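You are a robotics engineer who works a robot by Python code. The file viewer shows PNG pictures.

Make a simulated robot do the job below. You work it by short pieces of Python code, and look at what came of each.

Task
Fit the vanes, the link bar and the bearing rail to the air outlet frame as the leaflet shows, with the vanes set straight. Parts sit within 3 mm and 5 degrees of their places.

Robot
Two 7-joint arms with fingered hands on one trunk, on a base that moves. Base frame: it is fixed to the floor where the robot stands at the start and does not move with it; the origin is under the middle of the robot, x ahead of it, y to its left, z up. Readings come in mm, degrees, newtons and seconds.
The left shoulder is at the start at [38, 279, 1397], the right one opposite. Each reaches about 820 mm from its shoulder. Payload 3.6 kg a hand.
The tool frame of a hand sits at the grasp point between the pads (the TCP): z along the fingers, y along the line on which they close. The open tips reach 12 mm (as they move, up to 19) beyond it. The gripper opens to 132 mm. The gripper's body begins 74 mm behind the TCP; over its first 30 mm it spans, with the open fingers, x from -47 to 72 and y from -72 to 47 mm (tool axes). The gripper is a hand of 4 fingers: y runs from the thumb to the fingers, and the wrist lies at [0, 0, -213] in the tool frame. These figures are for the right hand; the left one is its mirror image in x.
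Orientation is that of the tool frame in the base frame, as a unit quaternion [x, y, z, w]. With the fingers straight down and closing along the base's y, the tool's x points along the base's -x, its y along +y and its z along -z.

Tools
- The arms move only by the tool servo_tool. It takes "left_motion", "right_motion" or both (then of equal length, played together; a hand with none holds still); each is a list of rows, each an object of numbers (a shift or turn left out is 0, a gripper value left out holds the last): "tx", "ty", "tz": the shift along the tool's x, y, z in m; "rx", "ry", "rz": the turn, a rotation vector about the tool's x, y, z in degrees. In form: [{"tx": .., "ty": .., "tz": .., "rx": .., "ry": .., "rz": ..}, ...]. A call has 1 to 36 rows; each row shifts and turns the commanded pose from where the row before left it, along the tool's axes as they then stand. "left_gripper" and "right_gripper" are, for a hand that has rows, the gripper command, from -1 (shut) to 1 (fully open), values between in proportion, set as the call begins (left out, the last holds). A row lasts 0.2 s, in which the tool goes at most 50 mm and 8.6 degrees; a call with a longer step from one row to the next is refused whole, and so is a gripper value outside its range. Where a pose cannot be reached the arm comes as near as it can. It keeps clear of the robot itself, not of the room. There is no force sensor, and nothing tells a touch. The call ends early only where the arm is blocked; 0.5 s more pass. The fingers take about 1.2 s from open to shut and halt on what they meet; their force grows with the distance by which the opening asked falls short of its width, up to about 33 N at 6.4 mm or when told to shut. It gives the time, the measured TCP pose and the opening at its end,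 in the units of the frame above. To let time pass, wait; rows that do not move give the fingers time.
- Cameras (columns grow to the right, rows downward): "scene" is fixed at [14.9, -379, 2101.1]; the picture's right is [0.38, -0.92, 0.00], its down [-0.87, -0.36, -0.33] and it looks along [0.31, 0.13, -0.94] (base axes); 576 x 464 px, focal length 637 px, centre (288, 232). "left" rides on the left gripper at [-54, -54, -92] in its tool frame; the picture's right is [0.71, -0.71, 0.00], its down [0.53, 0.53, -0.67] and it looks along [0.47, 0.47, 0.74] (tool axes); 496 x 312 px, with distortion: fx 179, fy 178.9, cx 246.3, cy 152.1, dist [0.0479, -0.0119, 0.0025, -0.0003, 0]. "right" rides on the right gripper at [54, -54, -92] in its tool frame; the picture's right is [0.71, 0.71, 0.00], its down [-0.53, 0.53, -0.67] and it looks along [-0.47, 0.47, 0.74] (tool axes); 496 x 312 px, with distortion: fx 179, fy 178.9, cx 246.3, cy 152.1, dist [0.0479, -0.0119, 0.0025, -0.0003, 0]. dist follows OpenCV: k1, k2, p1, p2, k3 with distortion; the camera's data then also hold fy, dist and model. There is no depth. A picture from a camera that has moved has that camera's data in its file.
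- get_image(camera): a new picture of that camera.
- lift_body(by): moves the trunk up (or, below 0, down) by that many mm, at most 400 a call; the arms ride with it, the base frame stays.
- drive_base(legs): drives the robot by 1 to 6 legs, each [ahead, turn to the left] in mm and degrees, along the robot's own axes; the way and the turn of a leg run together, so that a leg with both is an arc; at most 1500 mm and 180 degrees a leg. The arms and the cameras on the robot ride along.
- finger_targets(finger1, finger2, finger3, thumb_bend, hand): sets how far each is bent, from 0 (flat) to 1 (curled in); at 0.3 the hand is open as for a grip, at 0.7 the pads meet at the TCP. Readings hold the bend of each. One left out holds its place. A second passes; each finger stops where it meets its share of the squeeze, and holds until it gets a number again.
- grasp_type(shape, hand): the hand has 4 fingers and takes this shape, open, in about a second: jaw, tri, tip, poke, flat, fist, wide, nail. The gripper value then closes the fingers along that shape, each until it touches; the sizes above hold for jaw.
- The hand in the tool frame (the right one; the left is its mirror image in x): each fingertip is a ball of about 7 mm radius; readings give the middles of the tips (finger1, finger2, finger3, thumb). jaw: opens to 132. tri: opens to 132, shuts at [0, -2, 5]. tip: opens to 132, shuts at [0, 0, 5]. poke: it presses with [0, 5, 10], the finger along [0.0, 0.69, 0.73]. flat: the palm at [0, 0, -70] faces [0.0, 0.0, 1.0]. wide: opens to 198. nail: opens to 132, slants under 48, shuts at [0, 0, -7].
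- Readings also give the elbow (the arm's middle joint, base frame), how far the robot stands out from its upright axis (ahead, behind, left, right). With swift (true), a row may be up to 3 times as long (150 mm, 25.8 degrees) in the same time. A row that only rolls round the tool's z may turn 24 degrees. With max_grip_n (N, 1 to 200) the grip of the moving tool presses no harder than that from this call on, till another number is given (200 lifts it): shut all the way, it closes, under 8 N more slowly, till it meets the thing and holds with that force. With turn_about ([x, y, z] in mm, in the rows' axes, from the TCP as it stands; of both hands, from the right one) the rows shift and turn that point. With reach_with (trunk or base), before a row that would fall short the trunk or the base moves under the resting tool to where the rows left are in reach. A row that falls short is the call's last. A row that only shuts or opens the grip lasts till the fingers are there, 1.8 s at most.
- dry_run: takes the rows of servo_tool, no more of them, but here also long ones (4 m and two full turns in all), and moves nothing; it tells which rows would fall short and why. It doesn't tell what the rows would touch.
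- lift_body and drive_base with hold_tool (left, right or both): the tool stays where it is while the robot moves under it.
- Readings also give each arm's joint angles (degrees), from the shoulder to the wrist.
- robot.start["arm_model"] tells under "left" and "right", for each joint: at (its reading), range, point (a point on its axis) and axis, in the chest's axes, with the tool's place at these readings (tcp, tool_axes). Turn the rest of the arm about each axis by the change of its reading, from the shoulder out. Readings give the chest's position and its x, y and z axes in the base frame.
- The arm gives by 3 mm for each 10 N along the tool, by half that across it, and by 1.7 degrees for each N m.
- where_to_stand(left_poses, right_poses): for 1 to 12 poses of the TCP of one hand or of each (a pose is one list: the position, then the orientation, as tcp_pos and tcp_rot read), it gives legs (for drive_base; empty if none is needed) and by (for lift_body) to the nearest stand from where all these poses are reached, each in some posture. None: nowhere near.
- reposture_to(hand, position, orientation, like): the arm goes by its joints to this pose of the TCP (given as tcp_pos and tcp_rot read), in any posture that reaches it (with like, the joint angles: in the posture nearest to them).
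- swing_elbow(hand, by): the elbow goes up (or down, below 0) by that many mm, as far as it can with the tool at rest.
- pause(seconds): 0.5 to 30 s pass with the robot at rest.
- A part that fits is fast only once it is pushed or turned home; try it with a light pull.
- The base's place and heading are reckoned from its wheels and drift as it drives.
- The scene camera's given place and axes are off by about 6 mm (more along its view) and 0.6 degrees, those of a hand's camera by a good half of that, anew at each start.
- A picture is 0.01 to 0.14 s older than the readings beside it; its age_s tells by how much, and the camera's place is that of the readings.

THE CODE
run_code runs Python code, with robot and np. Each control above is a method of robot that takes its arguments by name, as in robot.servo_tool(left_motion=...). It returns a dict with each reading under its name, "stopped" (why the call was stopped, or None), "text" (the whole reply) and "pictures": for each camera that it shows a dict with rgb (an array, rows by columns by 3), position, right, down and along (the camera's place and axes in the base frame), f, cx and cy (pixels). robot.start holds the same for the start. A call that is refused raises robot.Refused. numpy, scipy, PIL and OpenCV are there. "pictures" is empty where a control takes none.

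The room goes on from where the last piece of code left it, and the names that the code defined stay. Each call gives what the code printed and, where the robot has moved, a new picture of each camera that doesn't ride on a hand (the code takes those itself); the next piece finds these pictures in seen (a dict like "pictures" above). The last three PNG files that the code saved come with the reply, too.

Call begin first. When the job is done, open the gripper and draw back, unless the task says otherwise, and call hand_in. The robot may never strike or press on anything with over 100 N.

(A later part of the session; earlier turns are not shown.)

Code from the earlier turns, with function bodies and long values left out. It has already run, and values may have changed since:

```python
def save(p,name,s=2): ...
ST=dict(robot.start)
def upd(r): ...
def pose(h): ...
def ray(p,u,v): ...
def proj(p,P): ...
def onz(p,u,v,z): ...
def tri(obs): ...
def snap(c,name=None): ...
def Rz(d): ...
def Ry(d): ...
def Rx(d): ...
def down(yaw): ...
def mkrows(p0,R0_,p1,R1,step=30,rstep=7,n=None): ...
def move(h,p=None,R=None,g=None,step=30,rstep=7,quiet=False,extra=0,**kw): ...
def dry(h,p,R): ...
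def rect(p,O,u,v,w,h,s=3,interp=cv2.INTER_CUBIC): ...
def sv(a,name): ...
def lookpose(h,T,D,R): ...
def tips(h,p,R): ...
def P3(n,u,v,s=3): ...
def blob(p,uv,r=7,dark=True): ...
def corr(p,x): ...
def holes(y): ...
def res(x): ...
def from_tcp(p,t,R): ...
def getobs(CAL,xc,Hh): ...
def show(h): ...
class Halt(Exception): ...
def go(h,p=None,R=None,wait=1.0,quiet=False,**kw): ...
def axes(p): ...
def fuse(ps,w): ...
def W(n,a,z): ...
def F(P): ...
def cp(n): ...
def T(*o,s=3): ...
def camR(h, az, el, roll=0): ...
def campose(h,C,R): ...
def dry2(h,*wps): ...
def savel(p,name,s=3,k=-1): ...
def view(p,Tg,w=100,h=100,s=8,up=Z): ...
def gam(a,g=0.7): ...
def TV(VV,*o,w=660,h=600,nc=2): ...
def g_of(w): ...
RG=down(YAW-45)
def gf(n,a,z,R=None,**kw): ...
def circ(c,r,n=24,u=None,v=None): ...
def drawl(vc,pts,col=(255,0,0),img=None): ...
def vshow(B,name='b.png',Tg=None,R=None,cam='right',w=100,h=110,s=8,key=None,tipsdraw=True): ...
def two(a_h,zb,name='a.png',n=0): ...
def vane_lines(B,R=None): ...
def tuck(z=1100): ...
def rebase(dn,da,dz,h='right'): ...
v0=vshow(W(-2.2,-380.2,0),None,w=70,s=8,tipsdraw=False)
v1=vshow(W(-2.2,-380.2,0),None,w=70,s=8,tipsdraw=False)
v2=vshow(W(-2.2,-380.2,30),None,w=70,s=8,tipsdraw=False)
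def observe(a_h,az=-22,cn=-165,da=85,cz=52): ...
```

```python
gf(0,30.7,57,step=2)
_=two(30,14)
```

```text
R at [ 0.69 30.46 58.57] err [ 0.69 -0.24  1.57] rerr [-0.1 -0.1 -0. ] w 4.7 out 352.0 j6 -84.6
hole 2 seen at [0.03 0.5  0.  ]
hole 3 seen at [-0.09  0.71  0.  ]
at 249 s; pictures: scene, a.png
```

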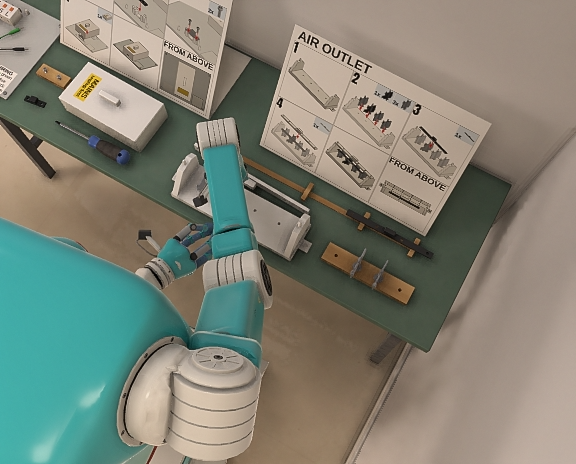

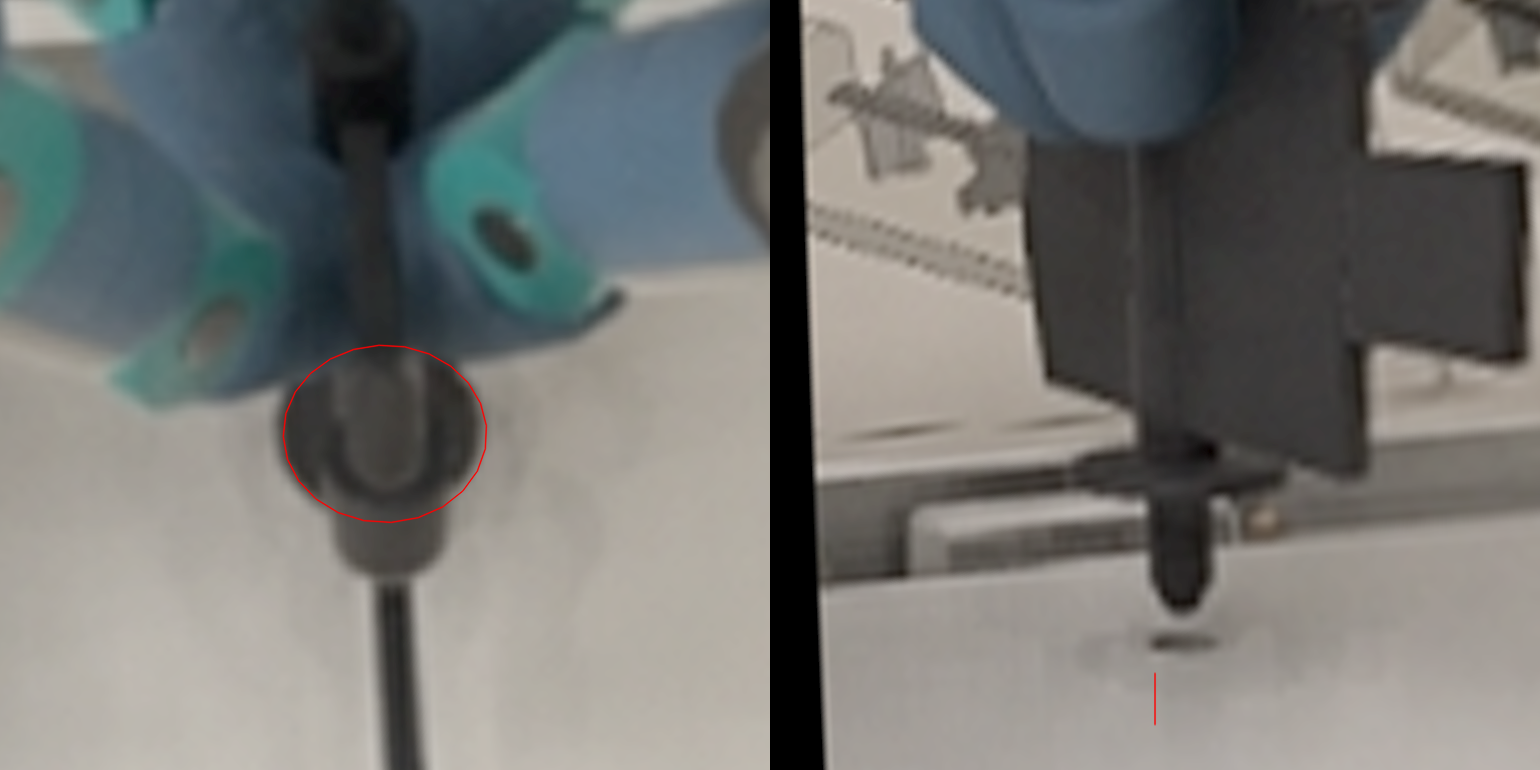

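```python
gf(0,30.6,50,step=2)
_=two(30,7)
```

```text
R at [ 1.15 30.83 52.57] err [1.15 0.23 2.57] rerr [-0.1 -0.1 -0. ] w 5.3 out 352.0 j6 -83.0
hole 2 seen at [ 0.99 -0.    0.  ]
hole 3 seen at [ 0.81 -0.09  0.  ]
at 251 s; pictures: scene, a.png
```

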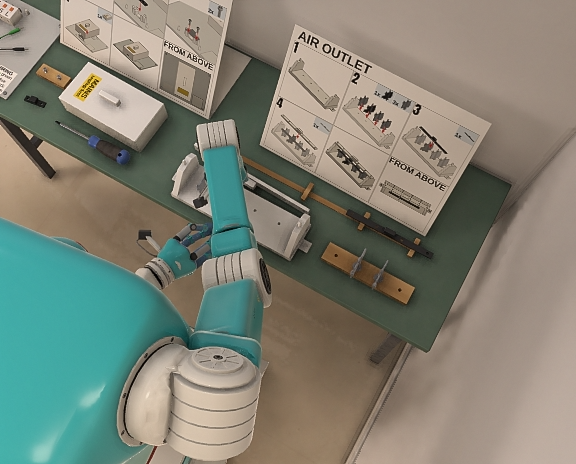

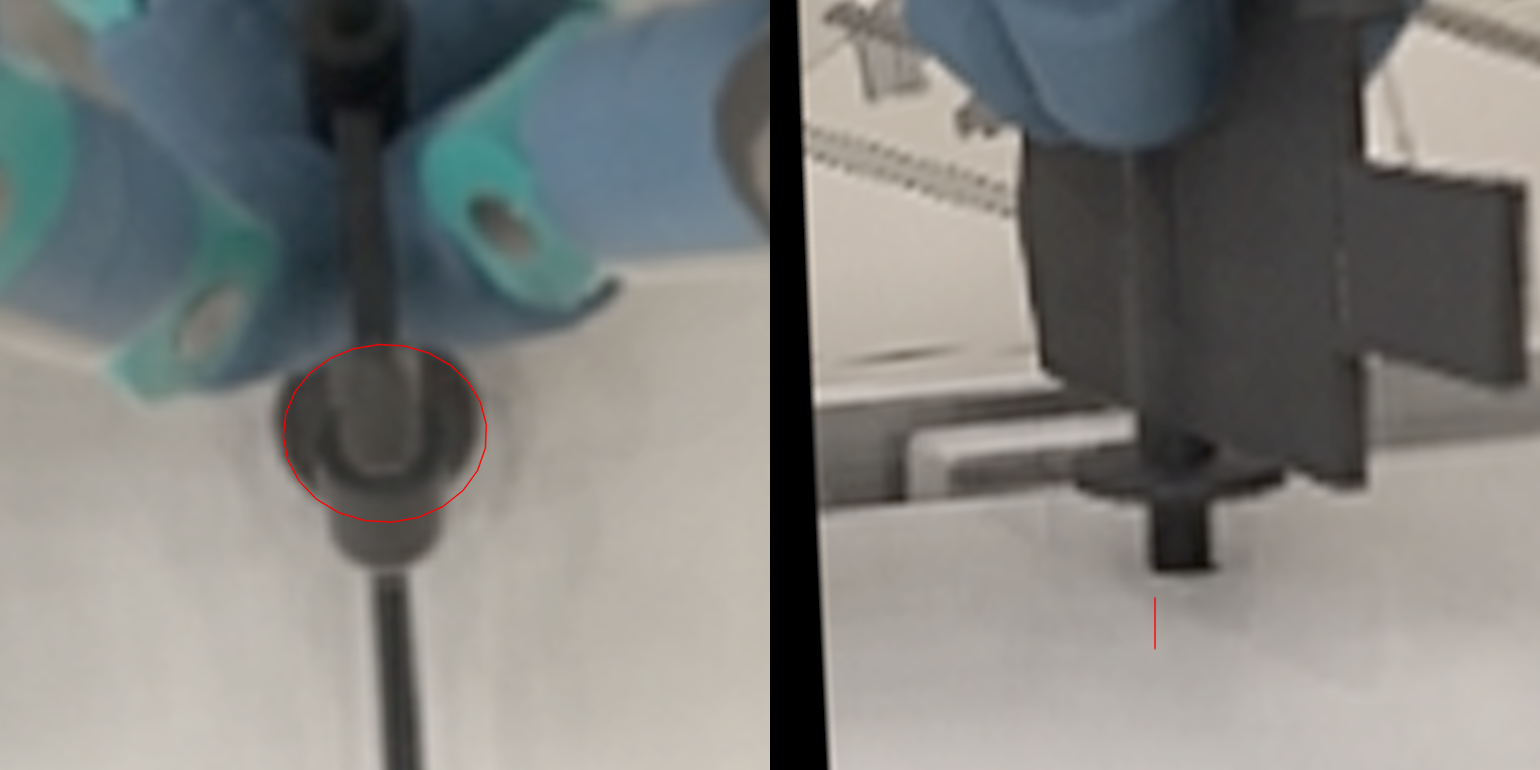

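```python
gf(-0.4,29.6,42.3,step=2)
_=two(30,0,'a.png')
gf(-0.4,29.6,42.3,g=g_of(28),extra=3)
gf(-0.4,29.6,100,step=12)
v1=vshow(W(0,30,0),None,tipsdraw=False,w=70,s=8,key='J0')
v2=vshow(W(0,30,0),None,cam='left',tipsdraw=False,w=90,s=8,key='J1')
sv(np.hstack([v1['rgb'],v2['rgb']]),'b.png')
```

```text
R at [ 0.44 29.32 43.97] err [ 0.84 -0.28  1.67] rerr [-0.1 -0.1 -0. ] w 5.3 out 352.0 j6 -81.0
hole 2 seen at [ 0.41 -0.24  0.  ]
hole 3 seen at [ 0.27 -0.08  0.  ]
R at [ 0.53 29.33 43.77] err [ 0.93 -0.27  1.47] rerr [ 0.  -0.3 -0. ] w 29.1 out 352.0 j6 -81.0
R at [ -0.55  29.9  101.87] err [-0.15  0.3   1.87] rerr [ 0.1 -0.2 -0. ] w 29.1 out 351.0 j6 -93.8
at 259 s; pictures: scene, a.png, b.png
```

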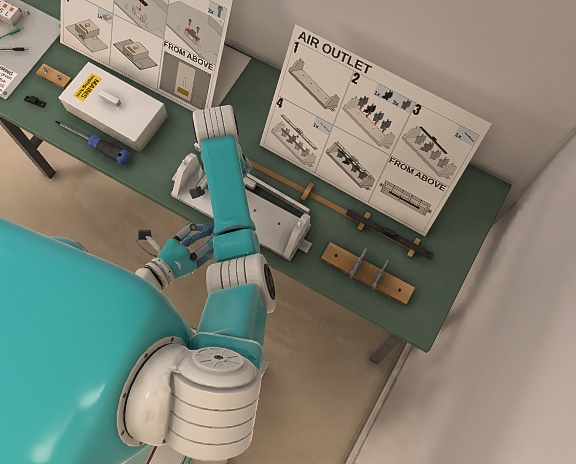

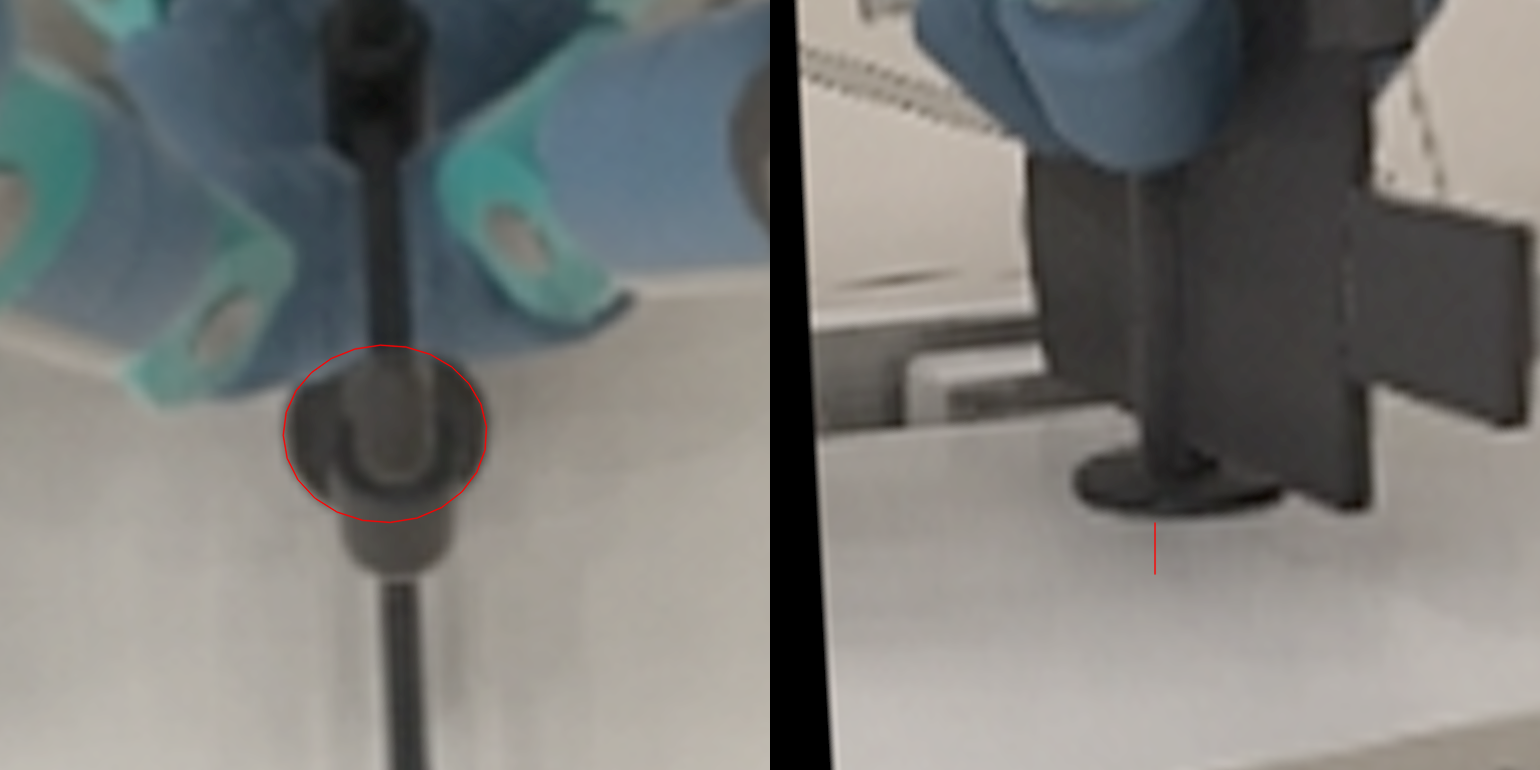

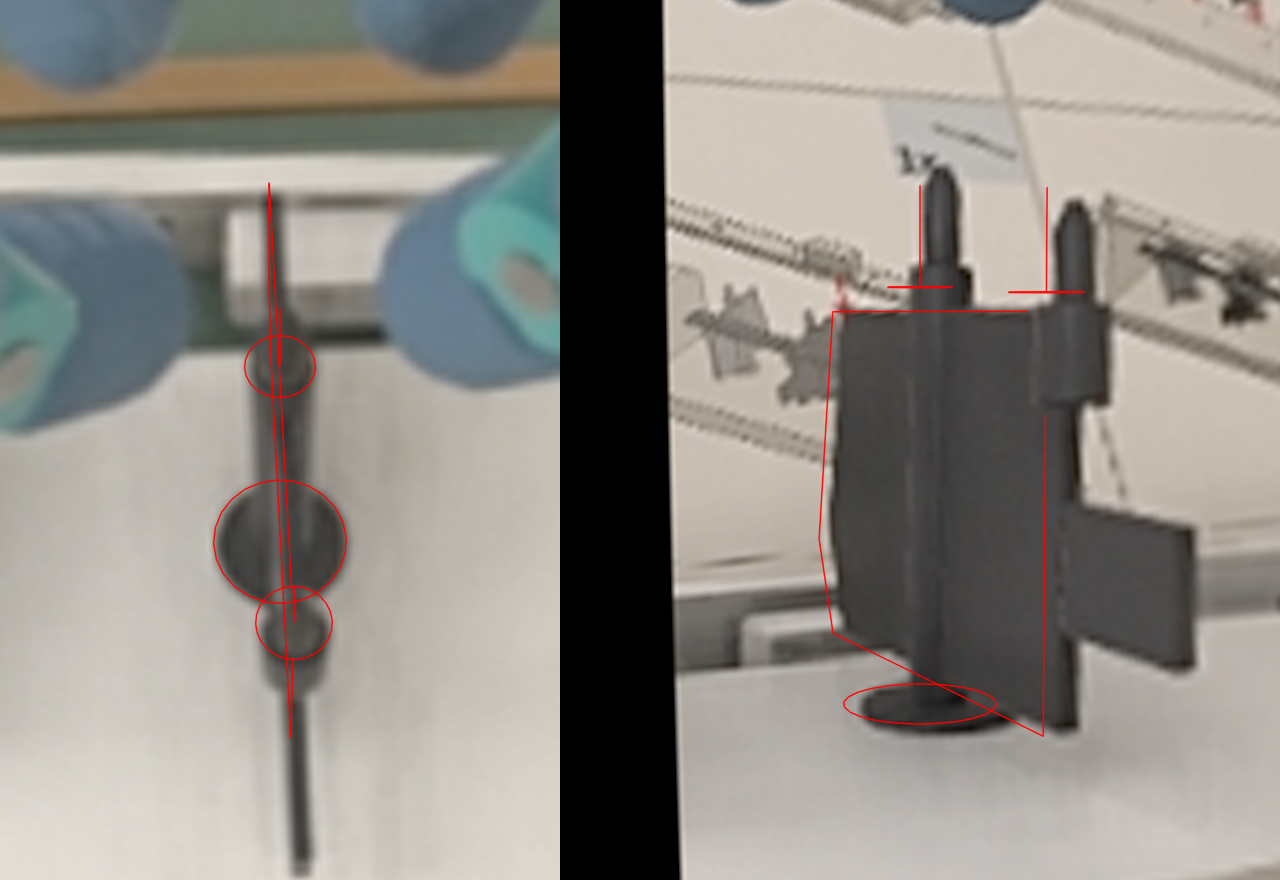

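```python
def approach(a_v):
    gf(0,-120,105,wait=0); tuck(1115)
    gf(-2.2,a_v,100,g=g_of(30),wait=0.5)
    gf(-2.2,a_v,70,wait=0)
    gf(-2.2,a_v,44.5,step=8)
    v=vshow(W(-2.2,a_v,0),'a.png',w=70,s=10)
approach(-280.3)
```

```text
R at [   1.25 -119.53  106.47] err [1.25 0.47 1.47] rerr [ 0.2 -0.1 -0.1] w 29.1 out 386.0 j6 -100.8
tuck None [170.7, -319.4, 1110.5] 386.0 [22.1, 10.2, -17.9, 84.2, 17.0, -100.8, -14.1] [1.25 0.47 1.47]
R at [  -3.05 -280.95  100.97] err [-0.85 -0.65  0.97] rerr [ 0.1 -0.2 -0.1] w 30.5 out 476.0 j6 -97.8
R at [  -3.09 -280.65   72.97] err [-0.89 -0.35  2.97] rerr [ 0.1 -0.1 -0.1] w 30.5 out 470.0 j6 -92.6
R at [  -2.76 -280.11   45.27] err [-0.56  0.19  0.77] rerr [ 0.1 -0.2 -0.1] w 30.5 out 463.0 j6 -87.7
at 267 s; pictures: scene, a.png
```

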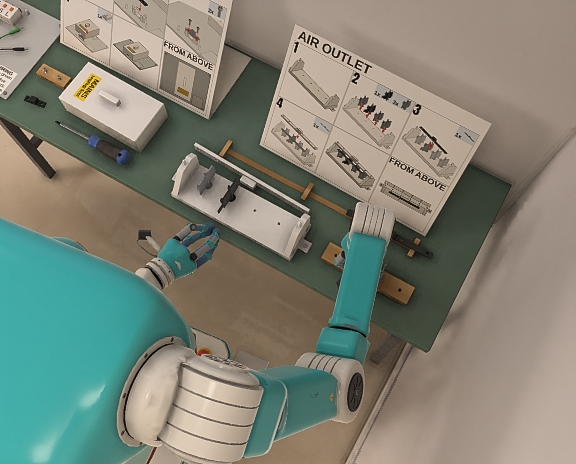

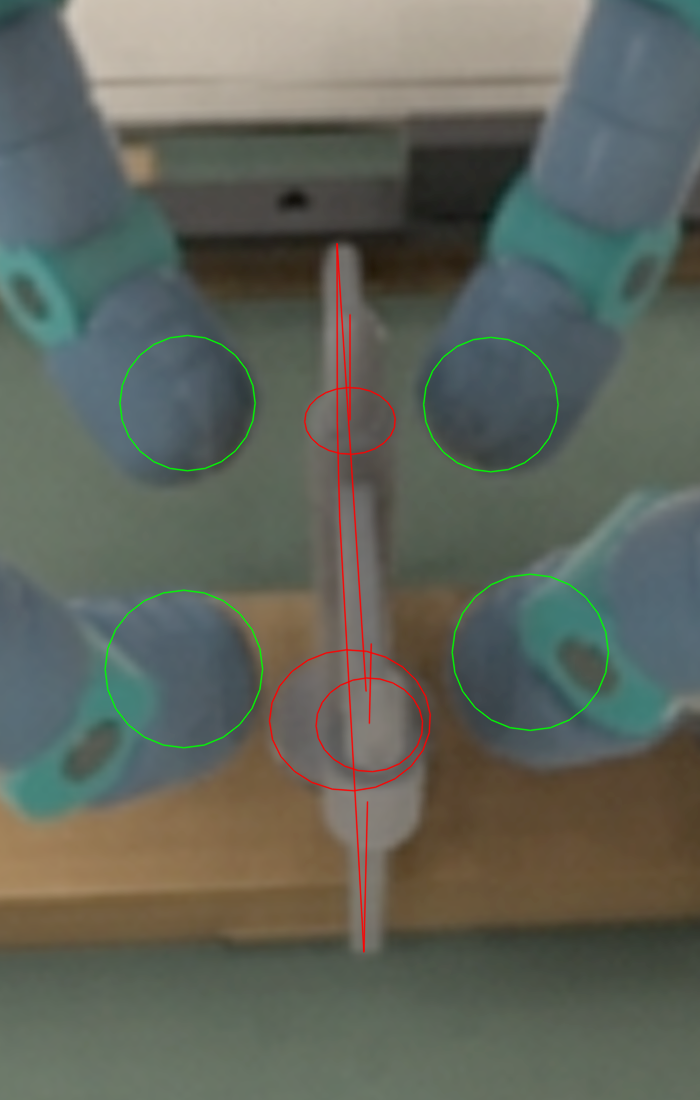

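```python
def pick(a_v,n_v=-2.0):
    gf(n_v,a_v,44.5,wait=0.5)
    gf(n_v,a_v,44.5,g=-1,max_grip_n=15,extra=3,wait=0.5); print(ST['right_fingertips'])
    gf(n_v,a_v,60,step=4,wait=0)
    gf(n_v,a_v,150,step=20,wait=0.5)
    return vshow(W(-2.2,a_v,105),'b.png',w=70,s=8,tipsdraw=False)
pick(-281.1)
if not observe(-30,az=-26,da=95): observe(-30,az=-34,da=125)
if 4<ST['right_gripper_width']<7:
    gf(0,-30,150,wait=0)
    gf(0,-30,90,step=15,wait=0)
    gf(0,-30,58.5,step=8)
    _=two(-30,15)
```

```text
R at [  -1.16 -279.19   44.57] err [0.84 1.91 0.07] rerr [-0.1 -0.1 -0.2] w 30.5 out 464.0 j6 -87.7
R at [  -1.95 -280.91   45.87] err [0.05 0.19 1.37] rerr [ 0.  -0.3 -0. ] w 6.9 out 464.0 j6 -87.6
[[8.7, -0.4, 4.5], [0.0, 6.3, 4.6], [-7.3, 0.1, 4.1], [-0.3, -8.9, 4.5]]
R at [  -1.76 -281.59   61.27] err [ 0.24 -0.49  1.27] rerr [-0.1 -0.1 -0.1] w 6.9 out 468.0 j6 -90.4
R at [  -1.82 -280.39  151.27] err [0.18 0.71 1.27] rerr [-0.1 -0.1 -0. ] w 7.9 out 483.0 j6 -106.5
1 left hand would fall short: row 1 (row 1: the arm would meet the robot's body; short by 55.0 mm and 4.0 degrees; the last pose is in reach with the trunk moved by -50.0 mm; with reach_with the robot looks for a place from which the rows are in reach)
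1 every row is in reach
left pos [332.  -93.1 844. ] err [-0.85 -2.68  0.08] rerr [-0.2  0.1  0.1] w 6.7 j [  10.   -4.  -72.   51. -100.  -37.  -10.] out 483.0 stop None
at 276 s; pictures: scene, b.png
```

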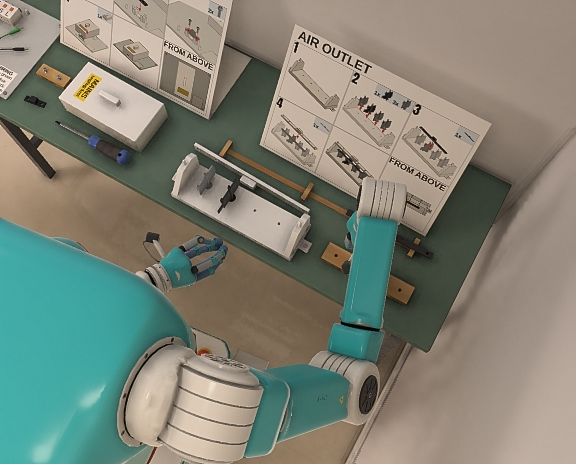

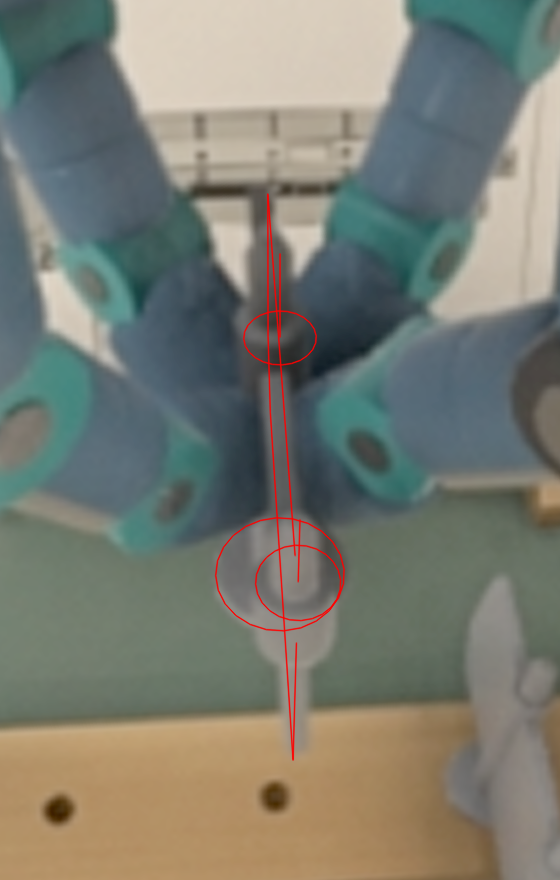

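```python
gf(0,-30,150,wait=0)
gf(0,-30,90,step=15,wait=0)
gf(0,-30,58.5,step=8)
_=two(-30,15)
```

```text
R at [ -1.07 -29.37 151.17] err [-1.07  0.63  1.17] rerr [ 0.1 -0.2 -0.3] w 6.9 out 345.0 j6 -106.2
R at [ -0.61 -30.52  91.87] err [-0.61 -0.52  1.87] rerr [-0.1 -0.1 -0. ] w 7.0 out 345.0 j6 -95.4
R at [ -0.39 -29.89  59.67] err [-0.39  0.11  1.17] rerr [ 0.1 -0.2 -0.1] w 7.0 out 345.0 j6 -89.0
hole 3 seen at [ 0.6  -0.49  0.  ]
at 284 s; pictures: scene, a.png
```

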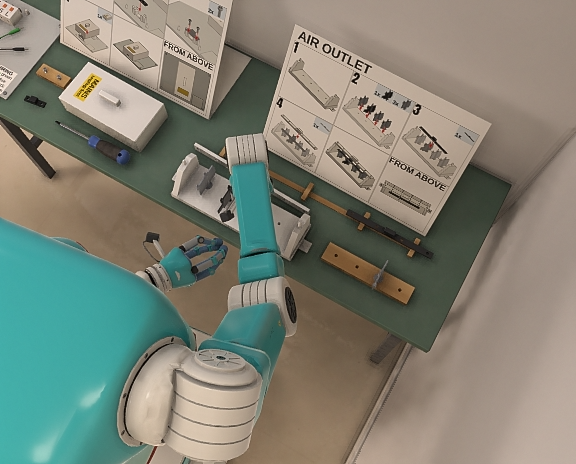

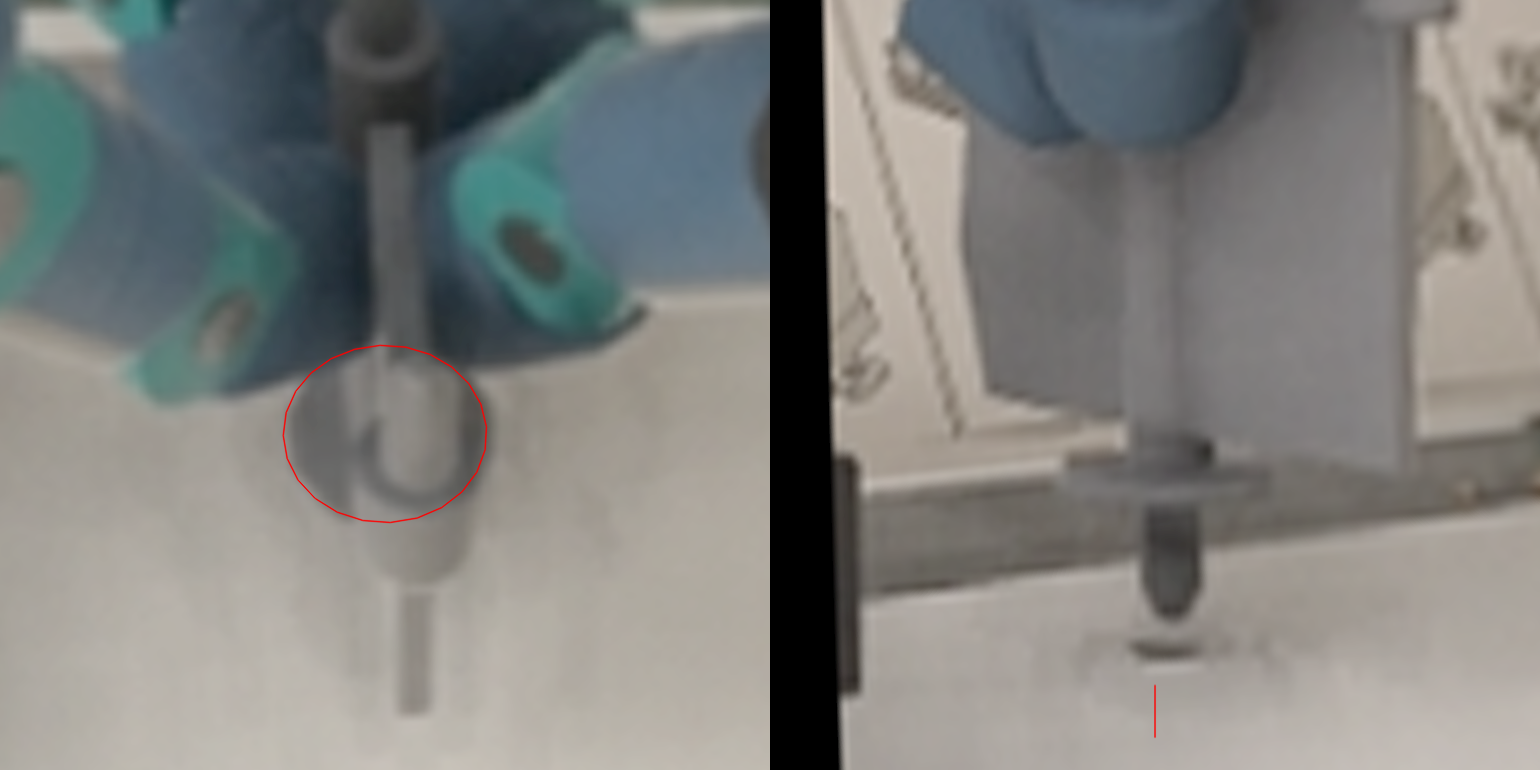

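```python
gf(0.6,-29.9,51,step=2)
_=two(-30,7.5)
```

```text
R at [  0.58 -28.85  50.67] err [-0.02  1.05 -0.33] rerr [-0.1 -0.1 -0. ] w 6.8 out 344.0 j6 -87.4
hole 3 seen at [-0.84  0.51  0.  ]
at 286 s; pictures: scene, a.png
```

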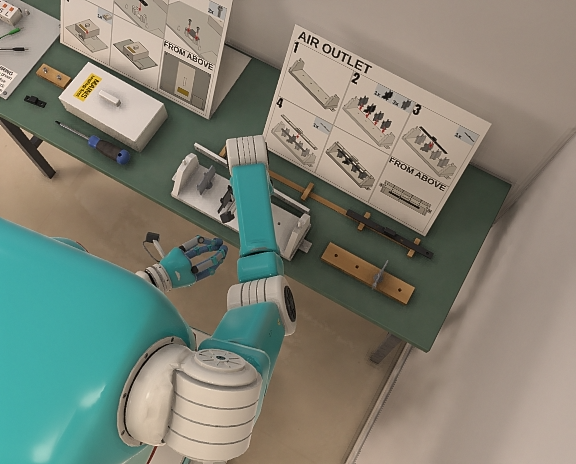

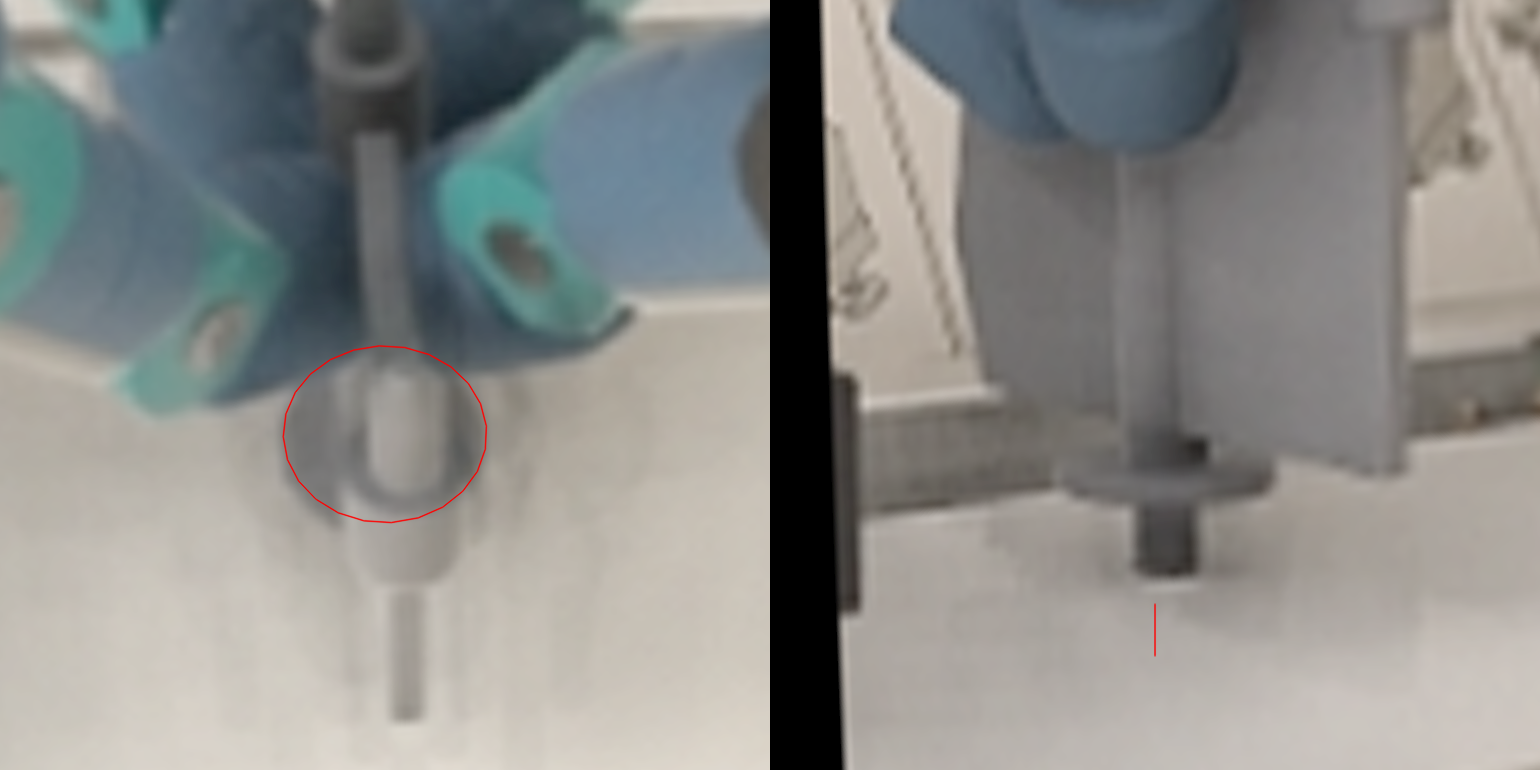

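```python
gf(0.2,-30.5,42.8,Rz(-1.5)@RG,step=2)
_=two(-30,0,'a.png')
gf(0.2,-30.5,42.8,g=g_of(28),extra=3)
gf(0.2,-30.5,100,step=12)
gf(0.2,-30.5,100,RG)
v1=vshow(W(0,-30,0),None,tipsdraw=False,w=70,s=8,key='J0')
v2=vshow(W(0,-30,0),None,cam='left',tipsdraw=False,w=90,s=8,key='J1')
sv(np.hstack([v1['rgb'],v2['rgb']]),'b.png')
```

```text
R at [  0.41 -29.88  43.57] err [0.21 0.62 0.77] rerr [-0.1  0.1 -0.2] w 6.8 out 344.0 j6 -85.9
hole 3 seen at [0.17 0.37 0.  ]
R at [  0.43 -29.98  43.17] err [0.23 0.52 0.37] rerr [-0.1  0.1 -0.2] w 27.4 out 344.0 j6 -85.8
R at [  0.49 -29.67 101.07] err [0.29 0.83 1.07] rerr [-0.1  0.1 -0.2] w 27.4 out 345.0 j6 -97.3
R at [  1.08 -29.59 101.37] err [0.88 0.91 1.37] rerr [ 0.1  0.1 -0.1] w 27.4 out 345.0 j6 -97.2
at 295 s; pictures: scene, a.png, b.png
```

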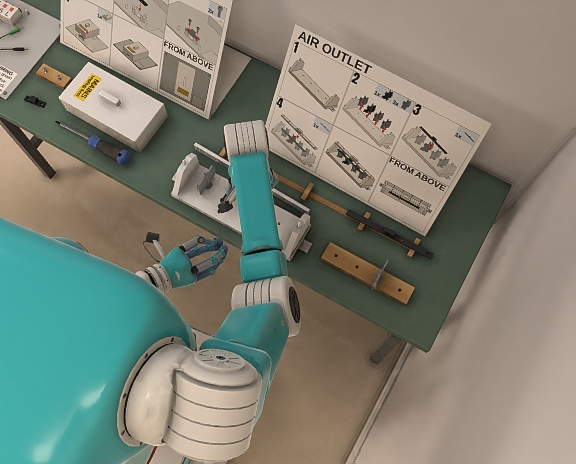

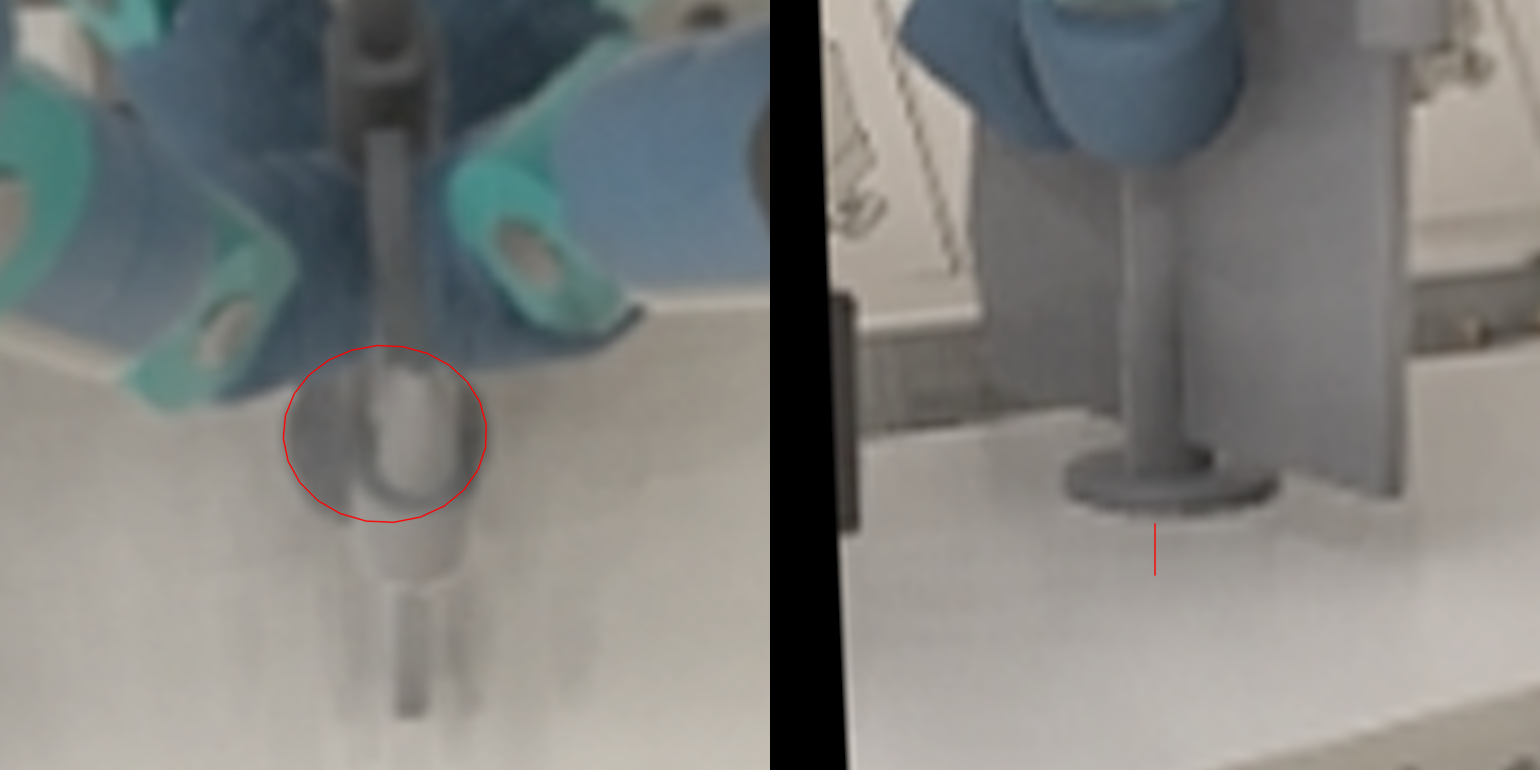

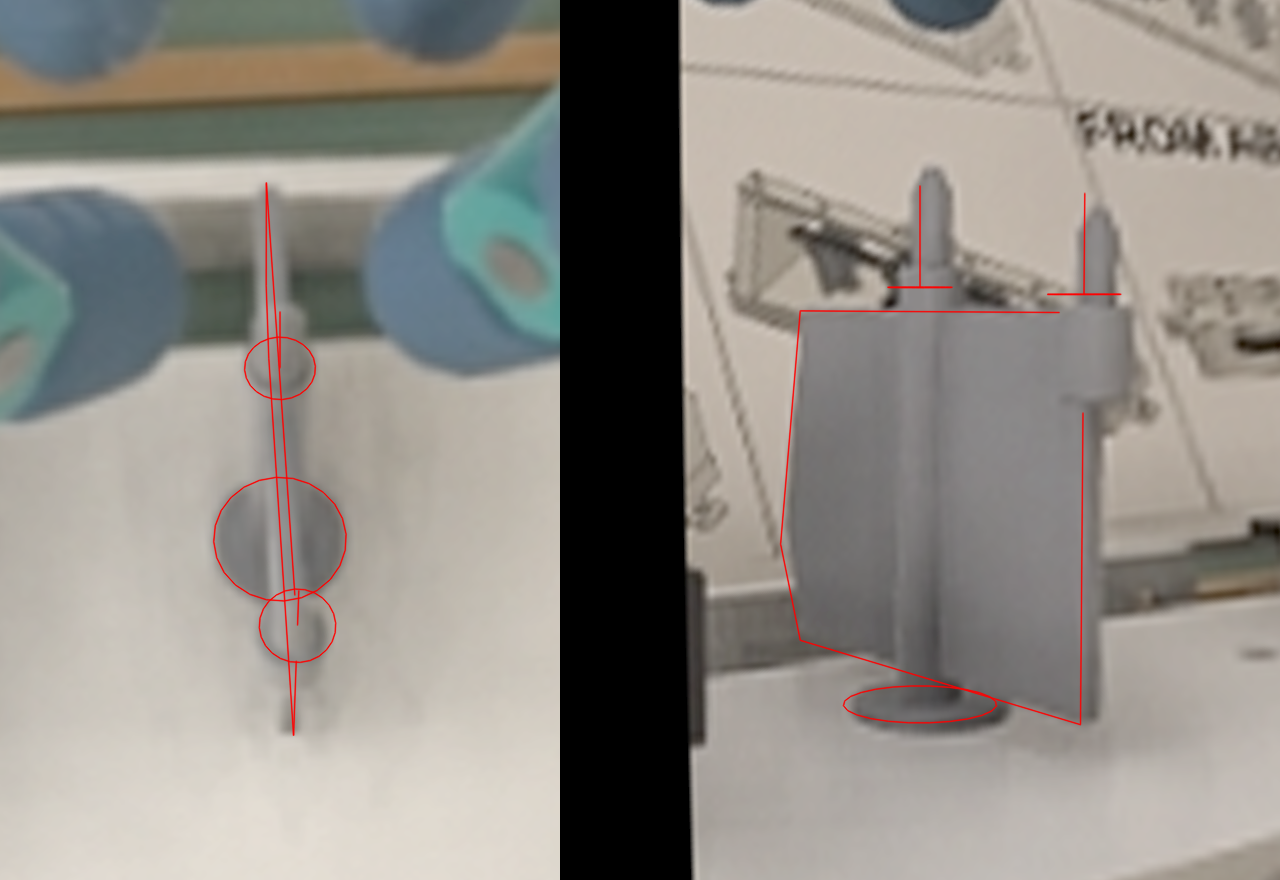

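```python
approach(-330.9)
```

```text
R at [  -0.64 -118.97  105.57] err [-0.64  1.03  0.57] rerr [ 0.1  0.1 -0.1] w 27.4 out 394.0 j6 -100.4
tuck None [173.6, -325.9, 1110.4] 394.0 [22.7, 11.8, -20.0, 84.1, 19.3, -100.4, -12.0] [-0.64  1.03  0.57]
R at [  -3.33 -328.19  100.97] err [-1.13  2.71  0.97] rerr [ 0.1  0.1 -0.1] w 29.4 out 502.0 j6 -95.6
R at [  -3.46 -329.51   70.37] err [-1.26  1.39  0.37] rerr [-0.   0.3 -0.1] w 29.4 out 497.0 j6 -90.5
R at [  -1.56 -330.17   46.27] err [0.64 0.73 1.77] rerr [ 0.1  0.1 -0.1] w 29.4 out 491.0 j6 -85.8
at 304 s; pictures: scene, a.png
```

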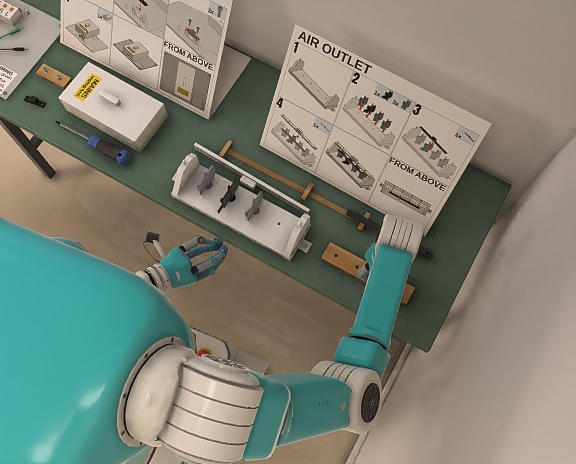

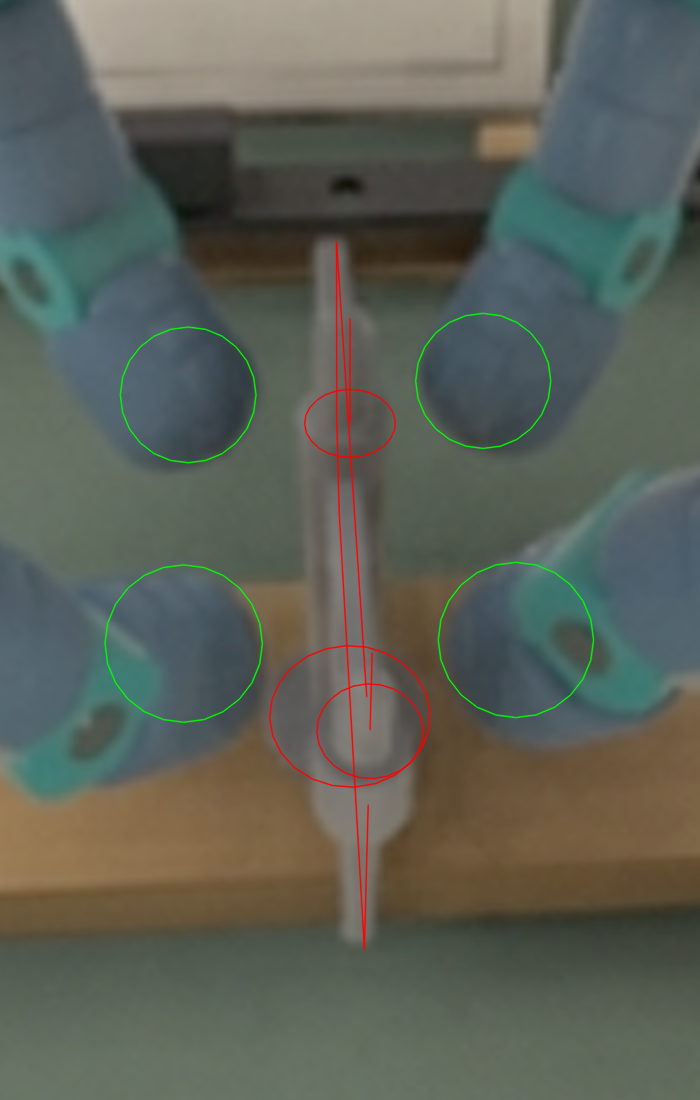

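```python
pick(-330.9,-2.4)
if not observe(-90,az=-40,da=150): observe(-90,az=-42,da=170)
gf(0,-90,150,wait=0)
gf(0,-90,90,step=15,wait=0)
gf(0,-90.5,58.5,step=8)
_=two(-90,15)
```

```text
R at [  -1.58 -329.97   46.27] err [0.82 0.93 1.77] rerr [ 0.1  0.1 -0.1] w 29.4 out 491.0 j6 -85.8
R at [  -1.58 -329.97   46.27] err [0.82 0.93 1.77] rerr [ 0.1  0.1 -0.1] w 4.4 out 491.0 j6 -85.8
[[7.8, -0.2, 4.0], [0.3, 7.1, 4.4], [-8.0, 0.3, 4.1], [0.2, -7.7, 5.5]]
R at [  -1.35 -330.95   61.27] err [ 1.05 -0.05  1.27] rerr [-0.1  0.2 -0.1] w 4.4 out 495.0 j6 -88.4
R at [  -0.79 -329.06  150.97] err [1.61 1.84 0.97] rerr [ 0.1  0.1 -0.1] w 4.6 out 512.0 j6 -104.0
1 left hand would fall short: row 1 (row 1: the arm would meet the robot's body; short by 8.0 mm and 1.0 degrees; the last pose is in reach with the trunk moved by -50.0 mm; with reach_with the robot looks for a place from which the rows are in reach)
1 every row is in reach
left pos [ 314.6 -109.9  844.4] err [-0.27 -1.39  0.48] rerr [-0.1  0.3 -0.2] w 6.7 j [  12.   -2.  -77.   52. -102.  -33.   -7.] out 512.0 stop None
R at [  1.24 -89.38 150.67] err [1.24 0.62 0.67] rerr [-0.1  0.2 -0.1] w 5.7 out 381.0 j6 -107.4
R at [ -0.26 -89.47  91.37] err [-0.26  0.53  1.37] rerr [-0.1  0.2 -0.1] w 5.7 out 380.0 j6 -96.9
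R at [  1.38 -89.66  61.67] err [1.38 0.84 3.17] rerr [-0.1  0.2 -0.1] w 5.4 out 377.0 j6 -90.9
at 322 s; pictures: scene, b.png, a.png
```

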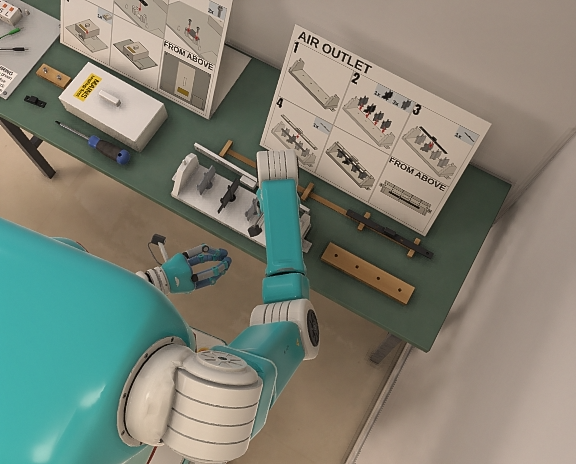

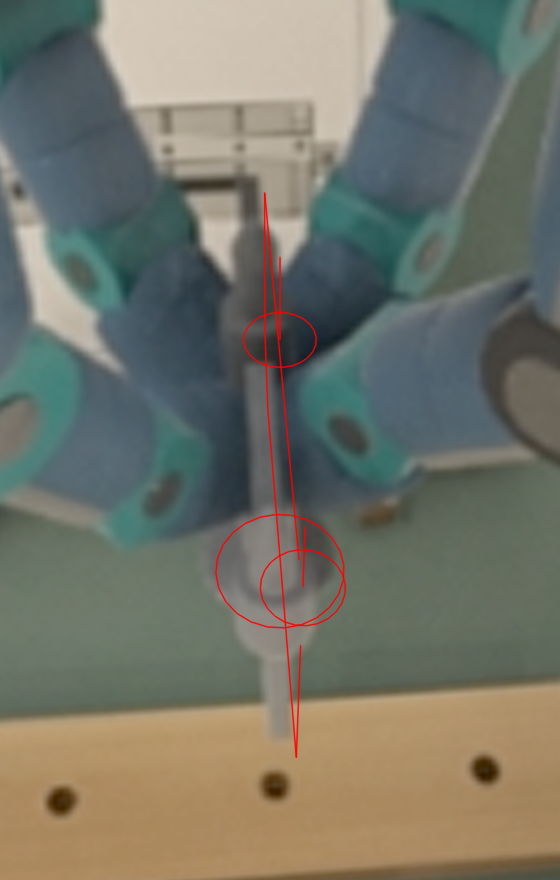

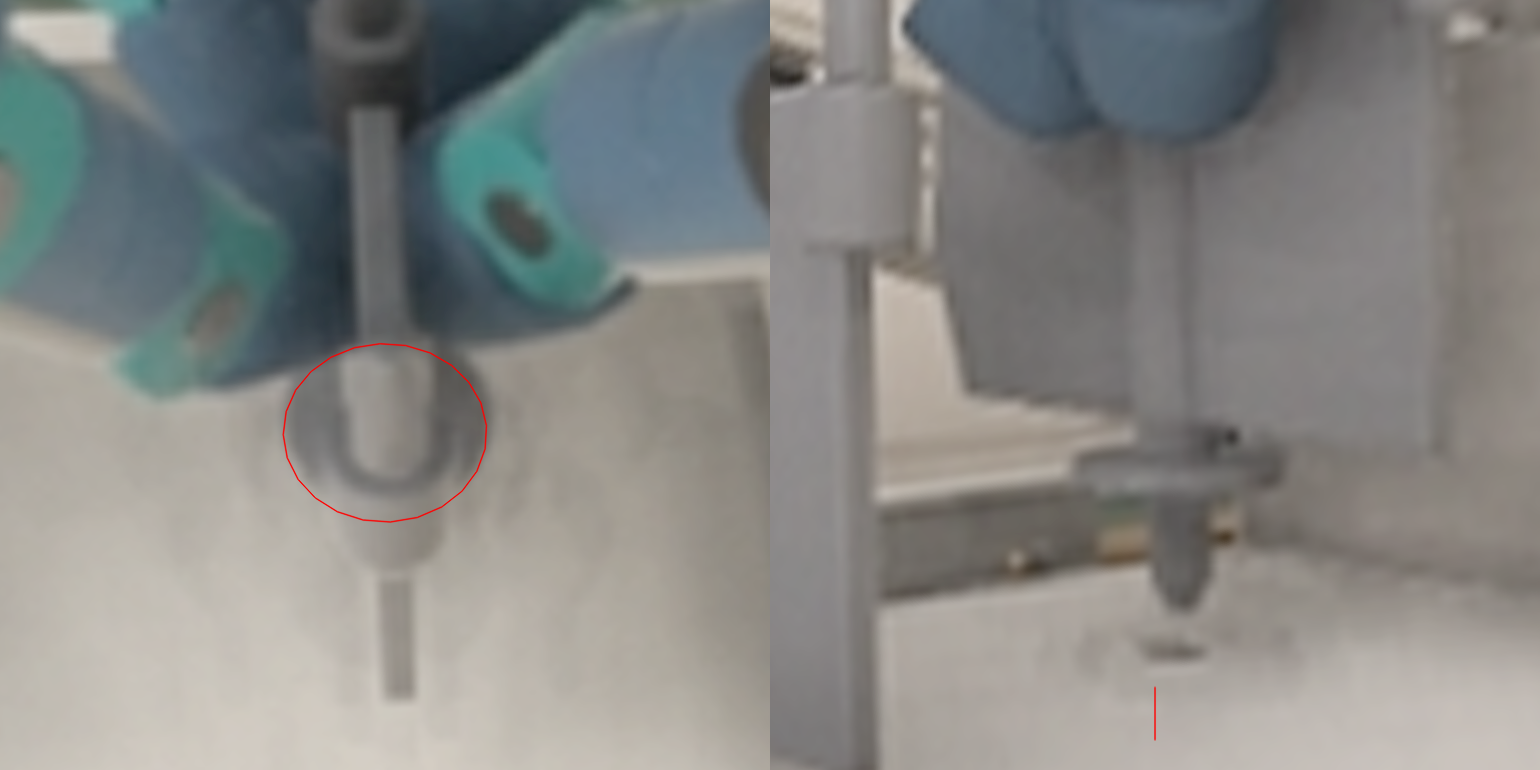

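```python
gf(0.5,-90.3,50.5,step=2)
_=two(-90,7.5)
```

```text
R at [  0.93 -89.32  50.37] err [ 0.43  0.98 -0.13] rerr [ 0.1  0.1 -0.1] w 5.2 out 375.0 j6 -89.3
at 325 s; pictures: scene, a.png
```

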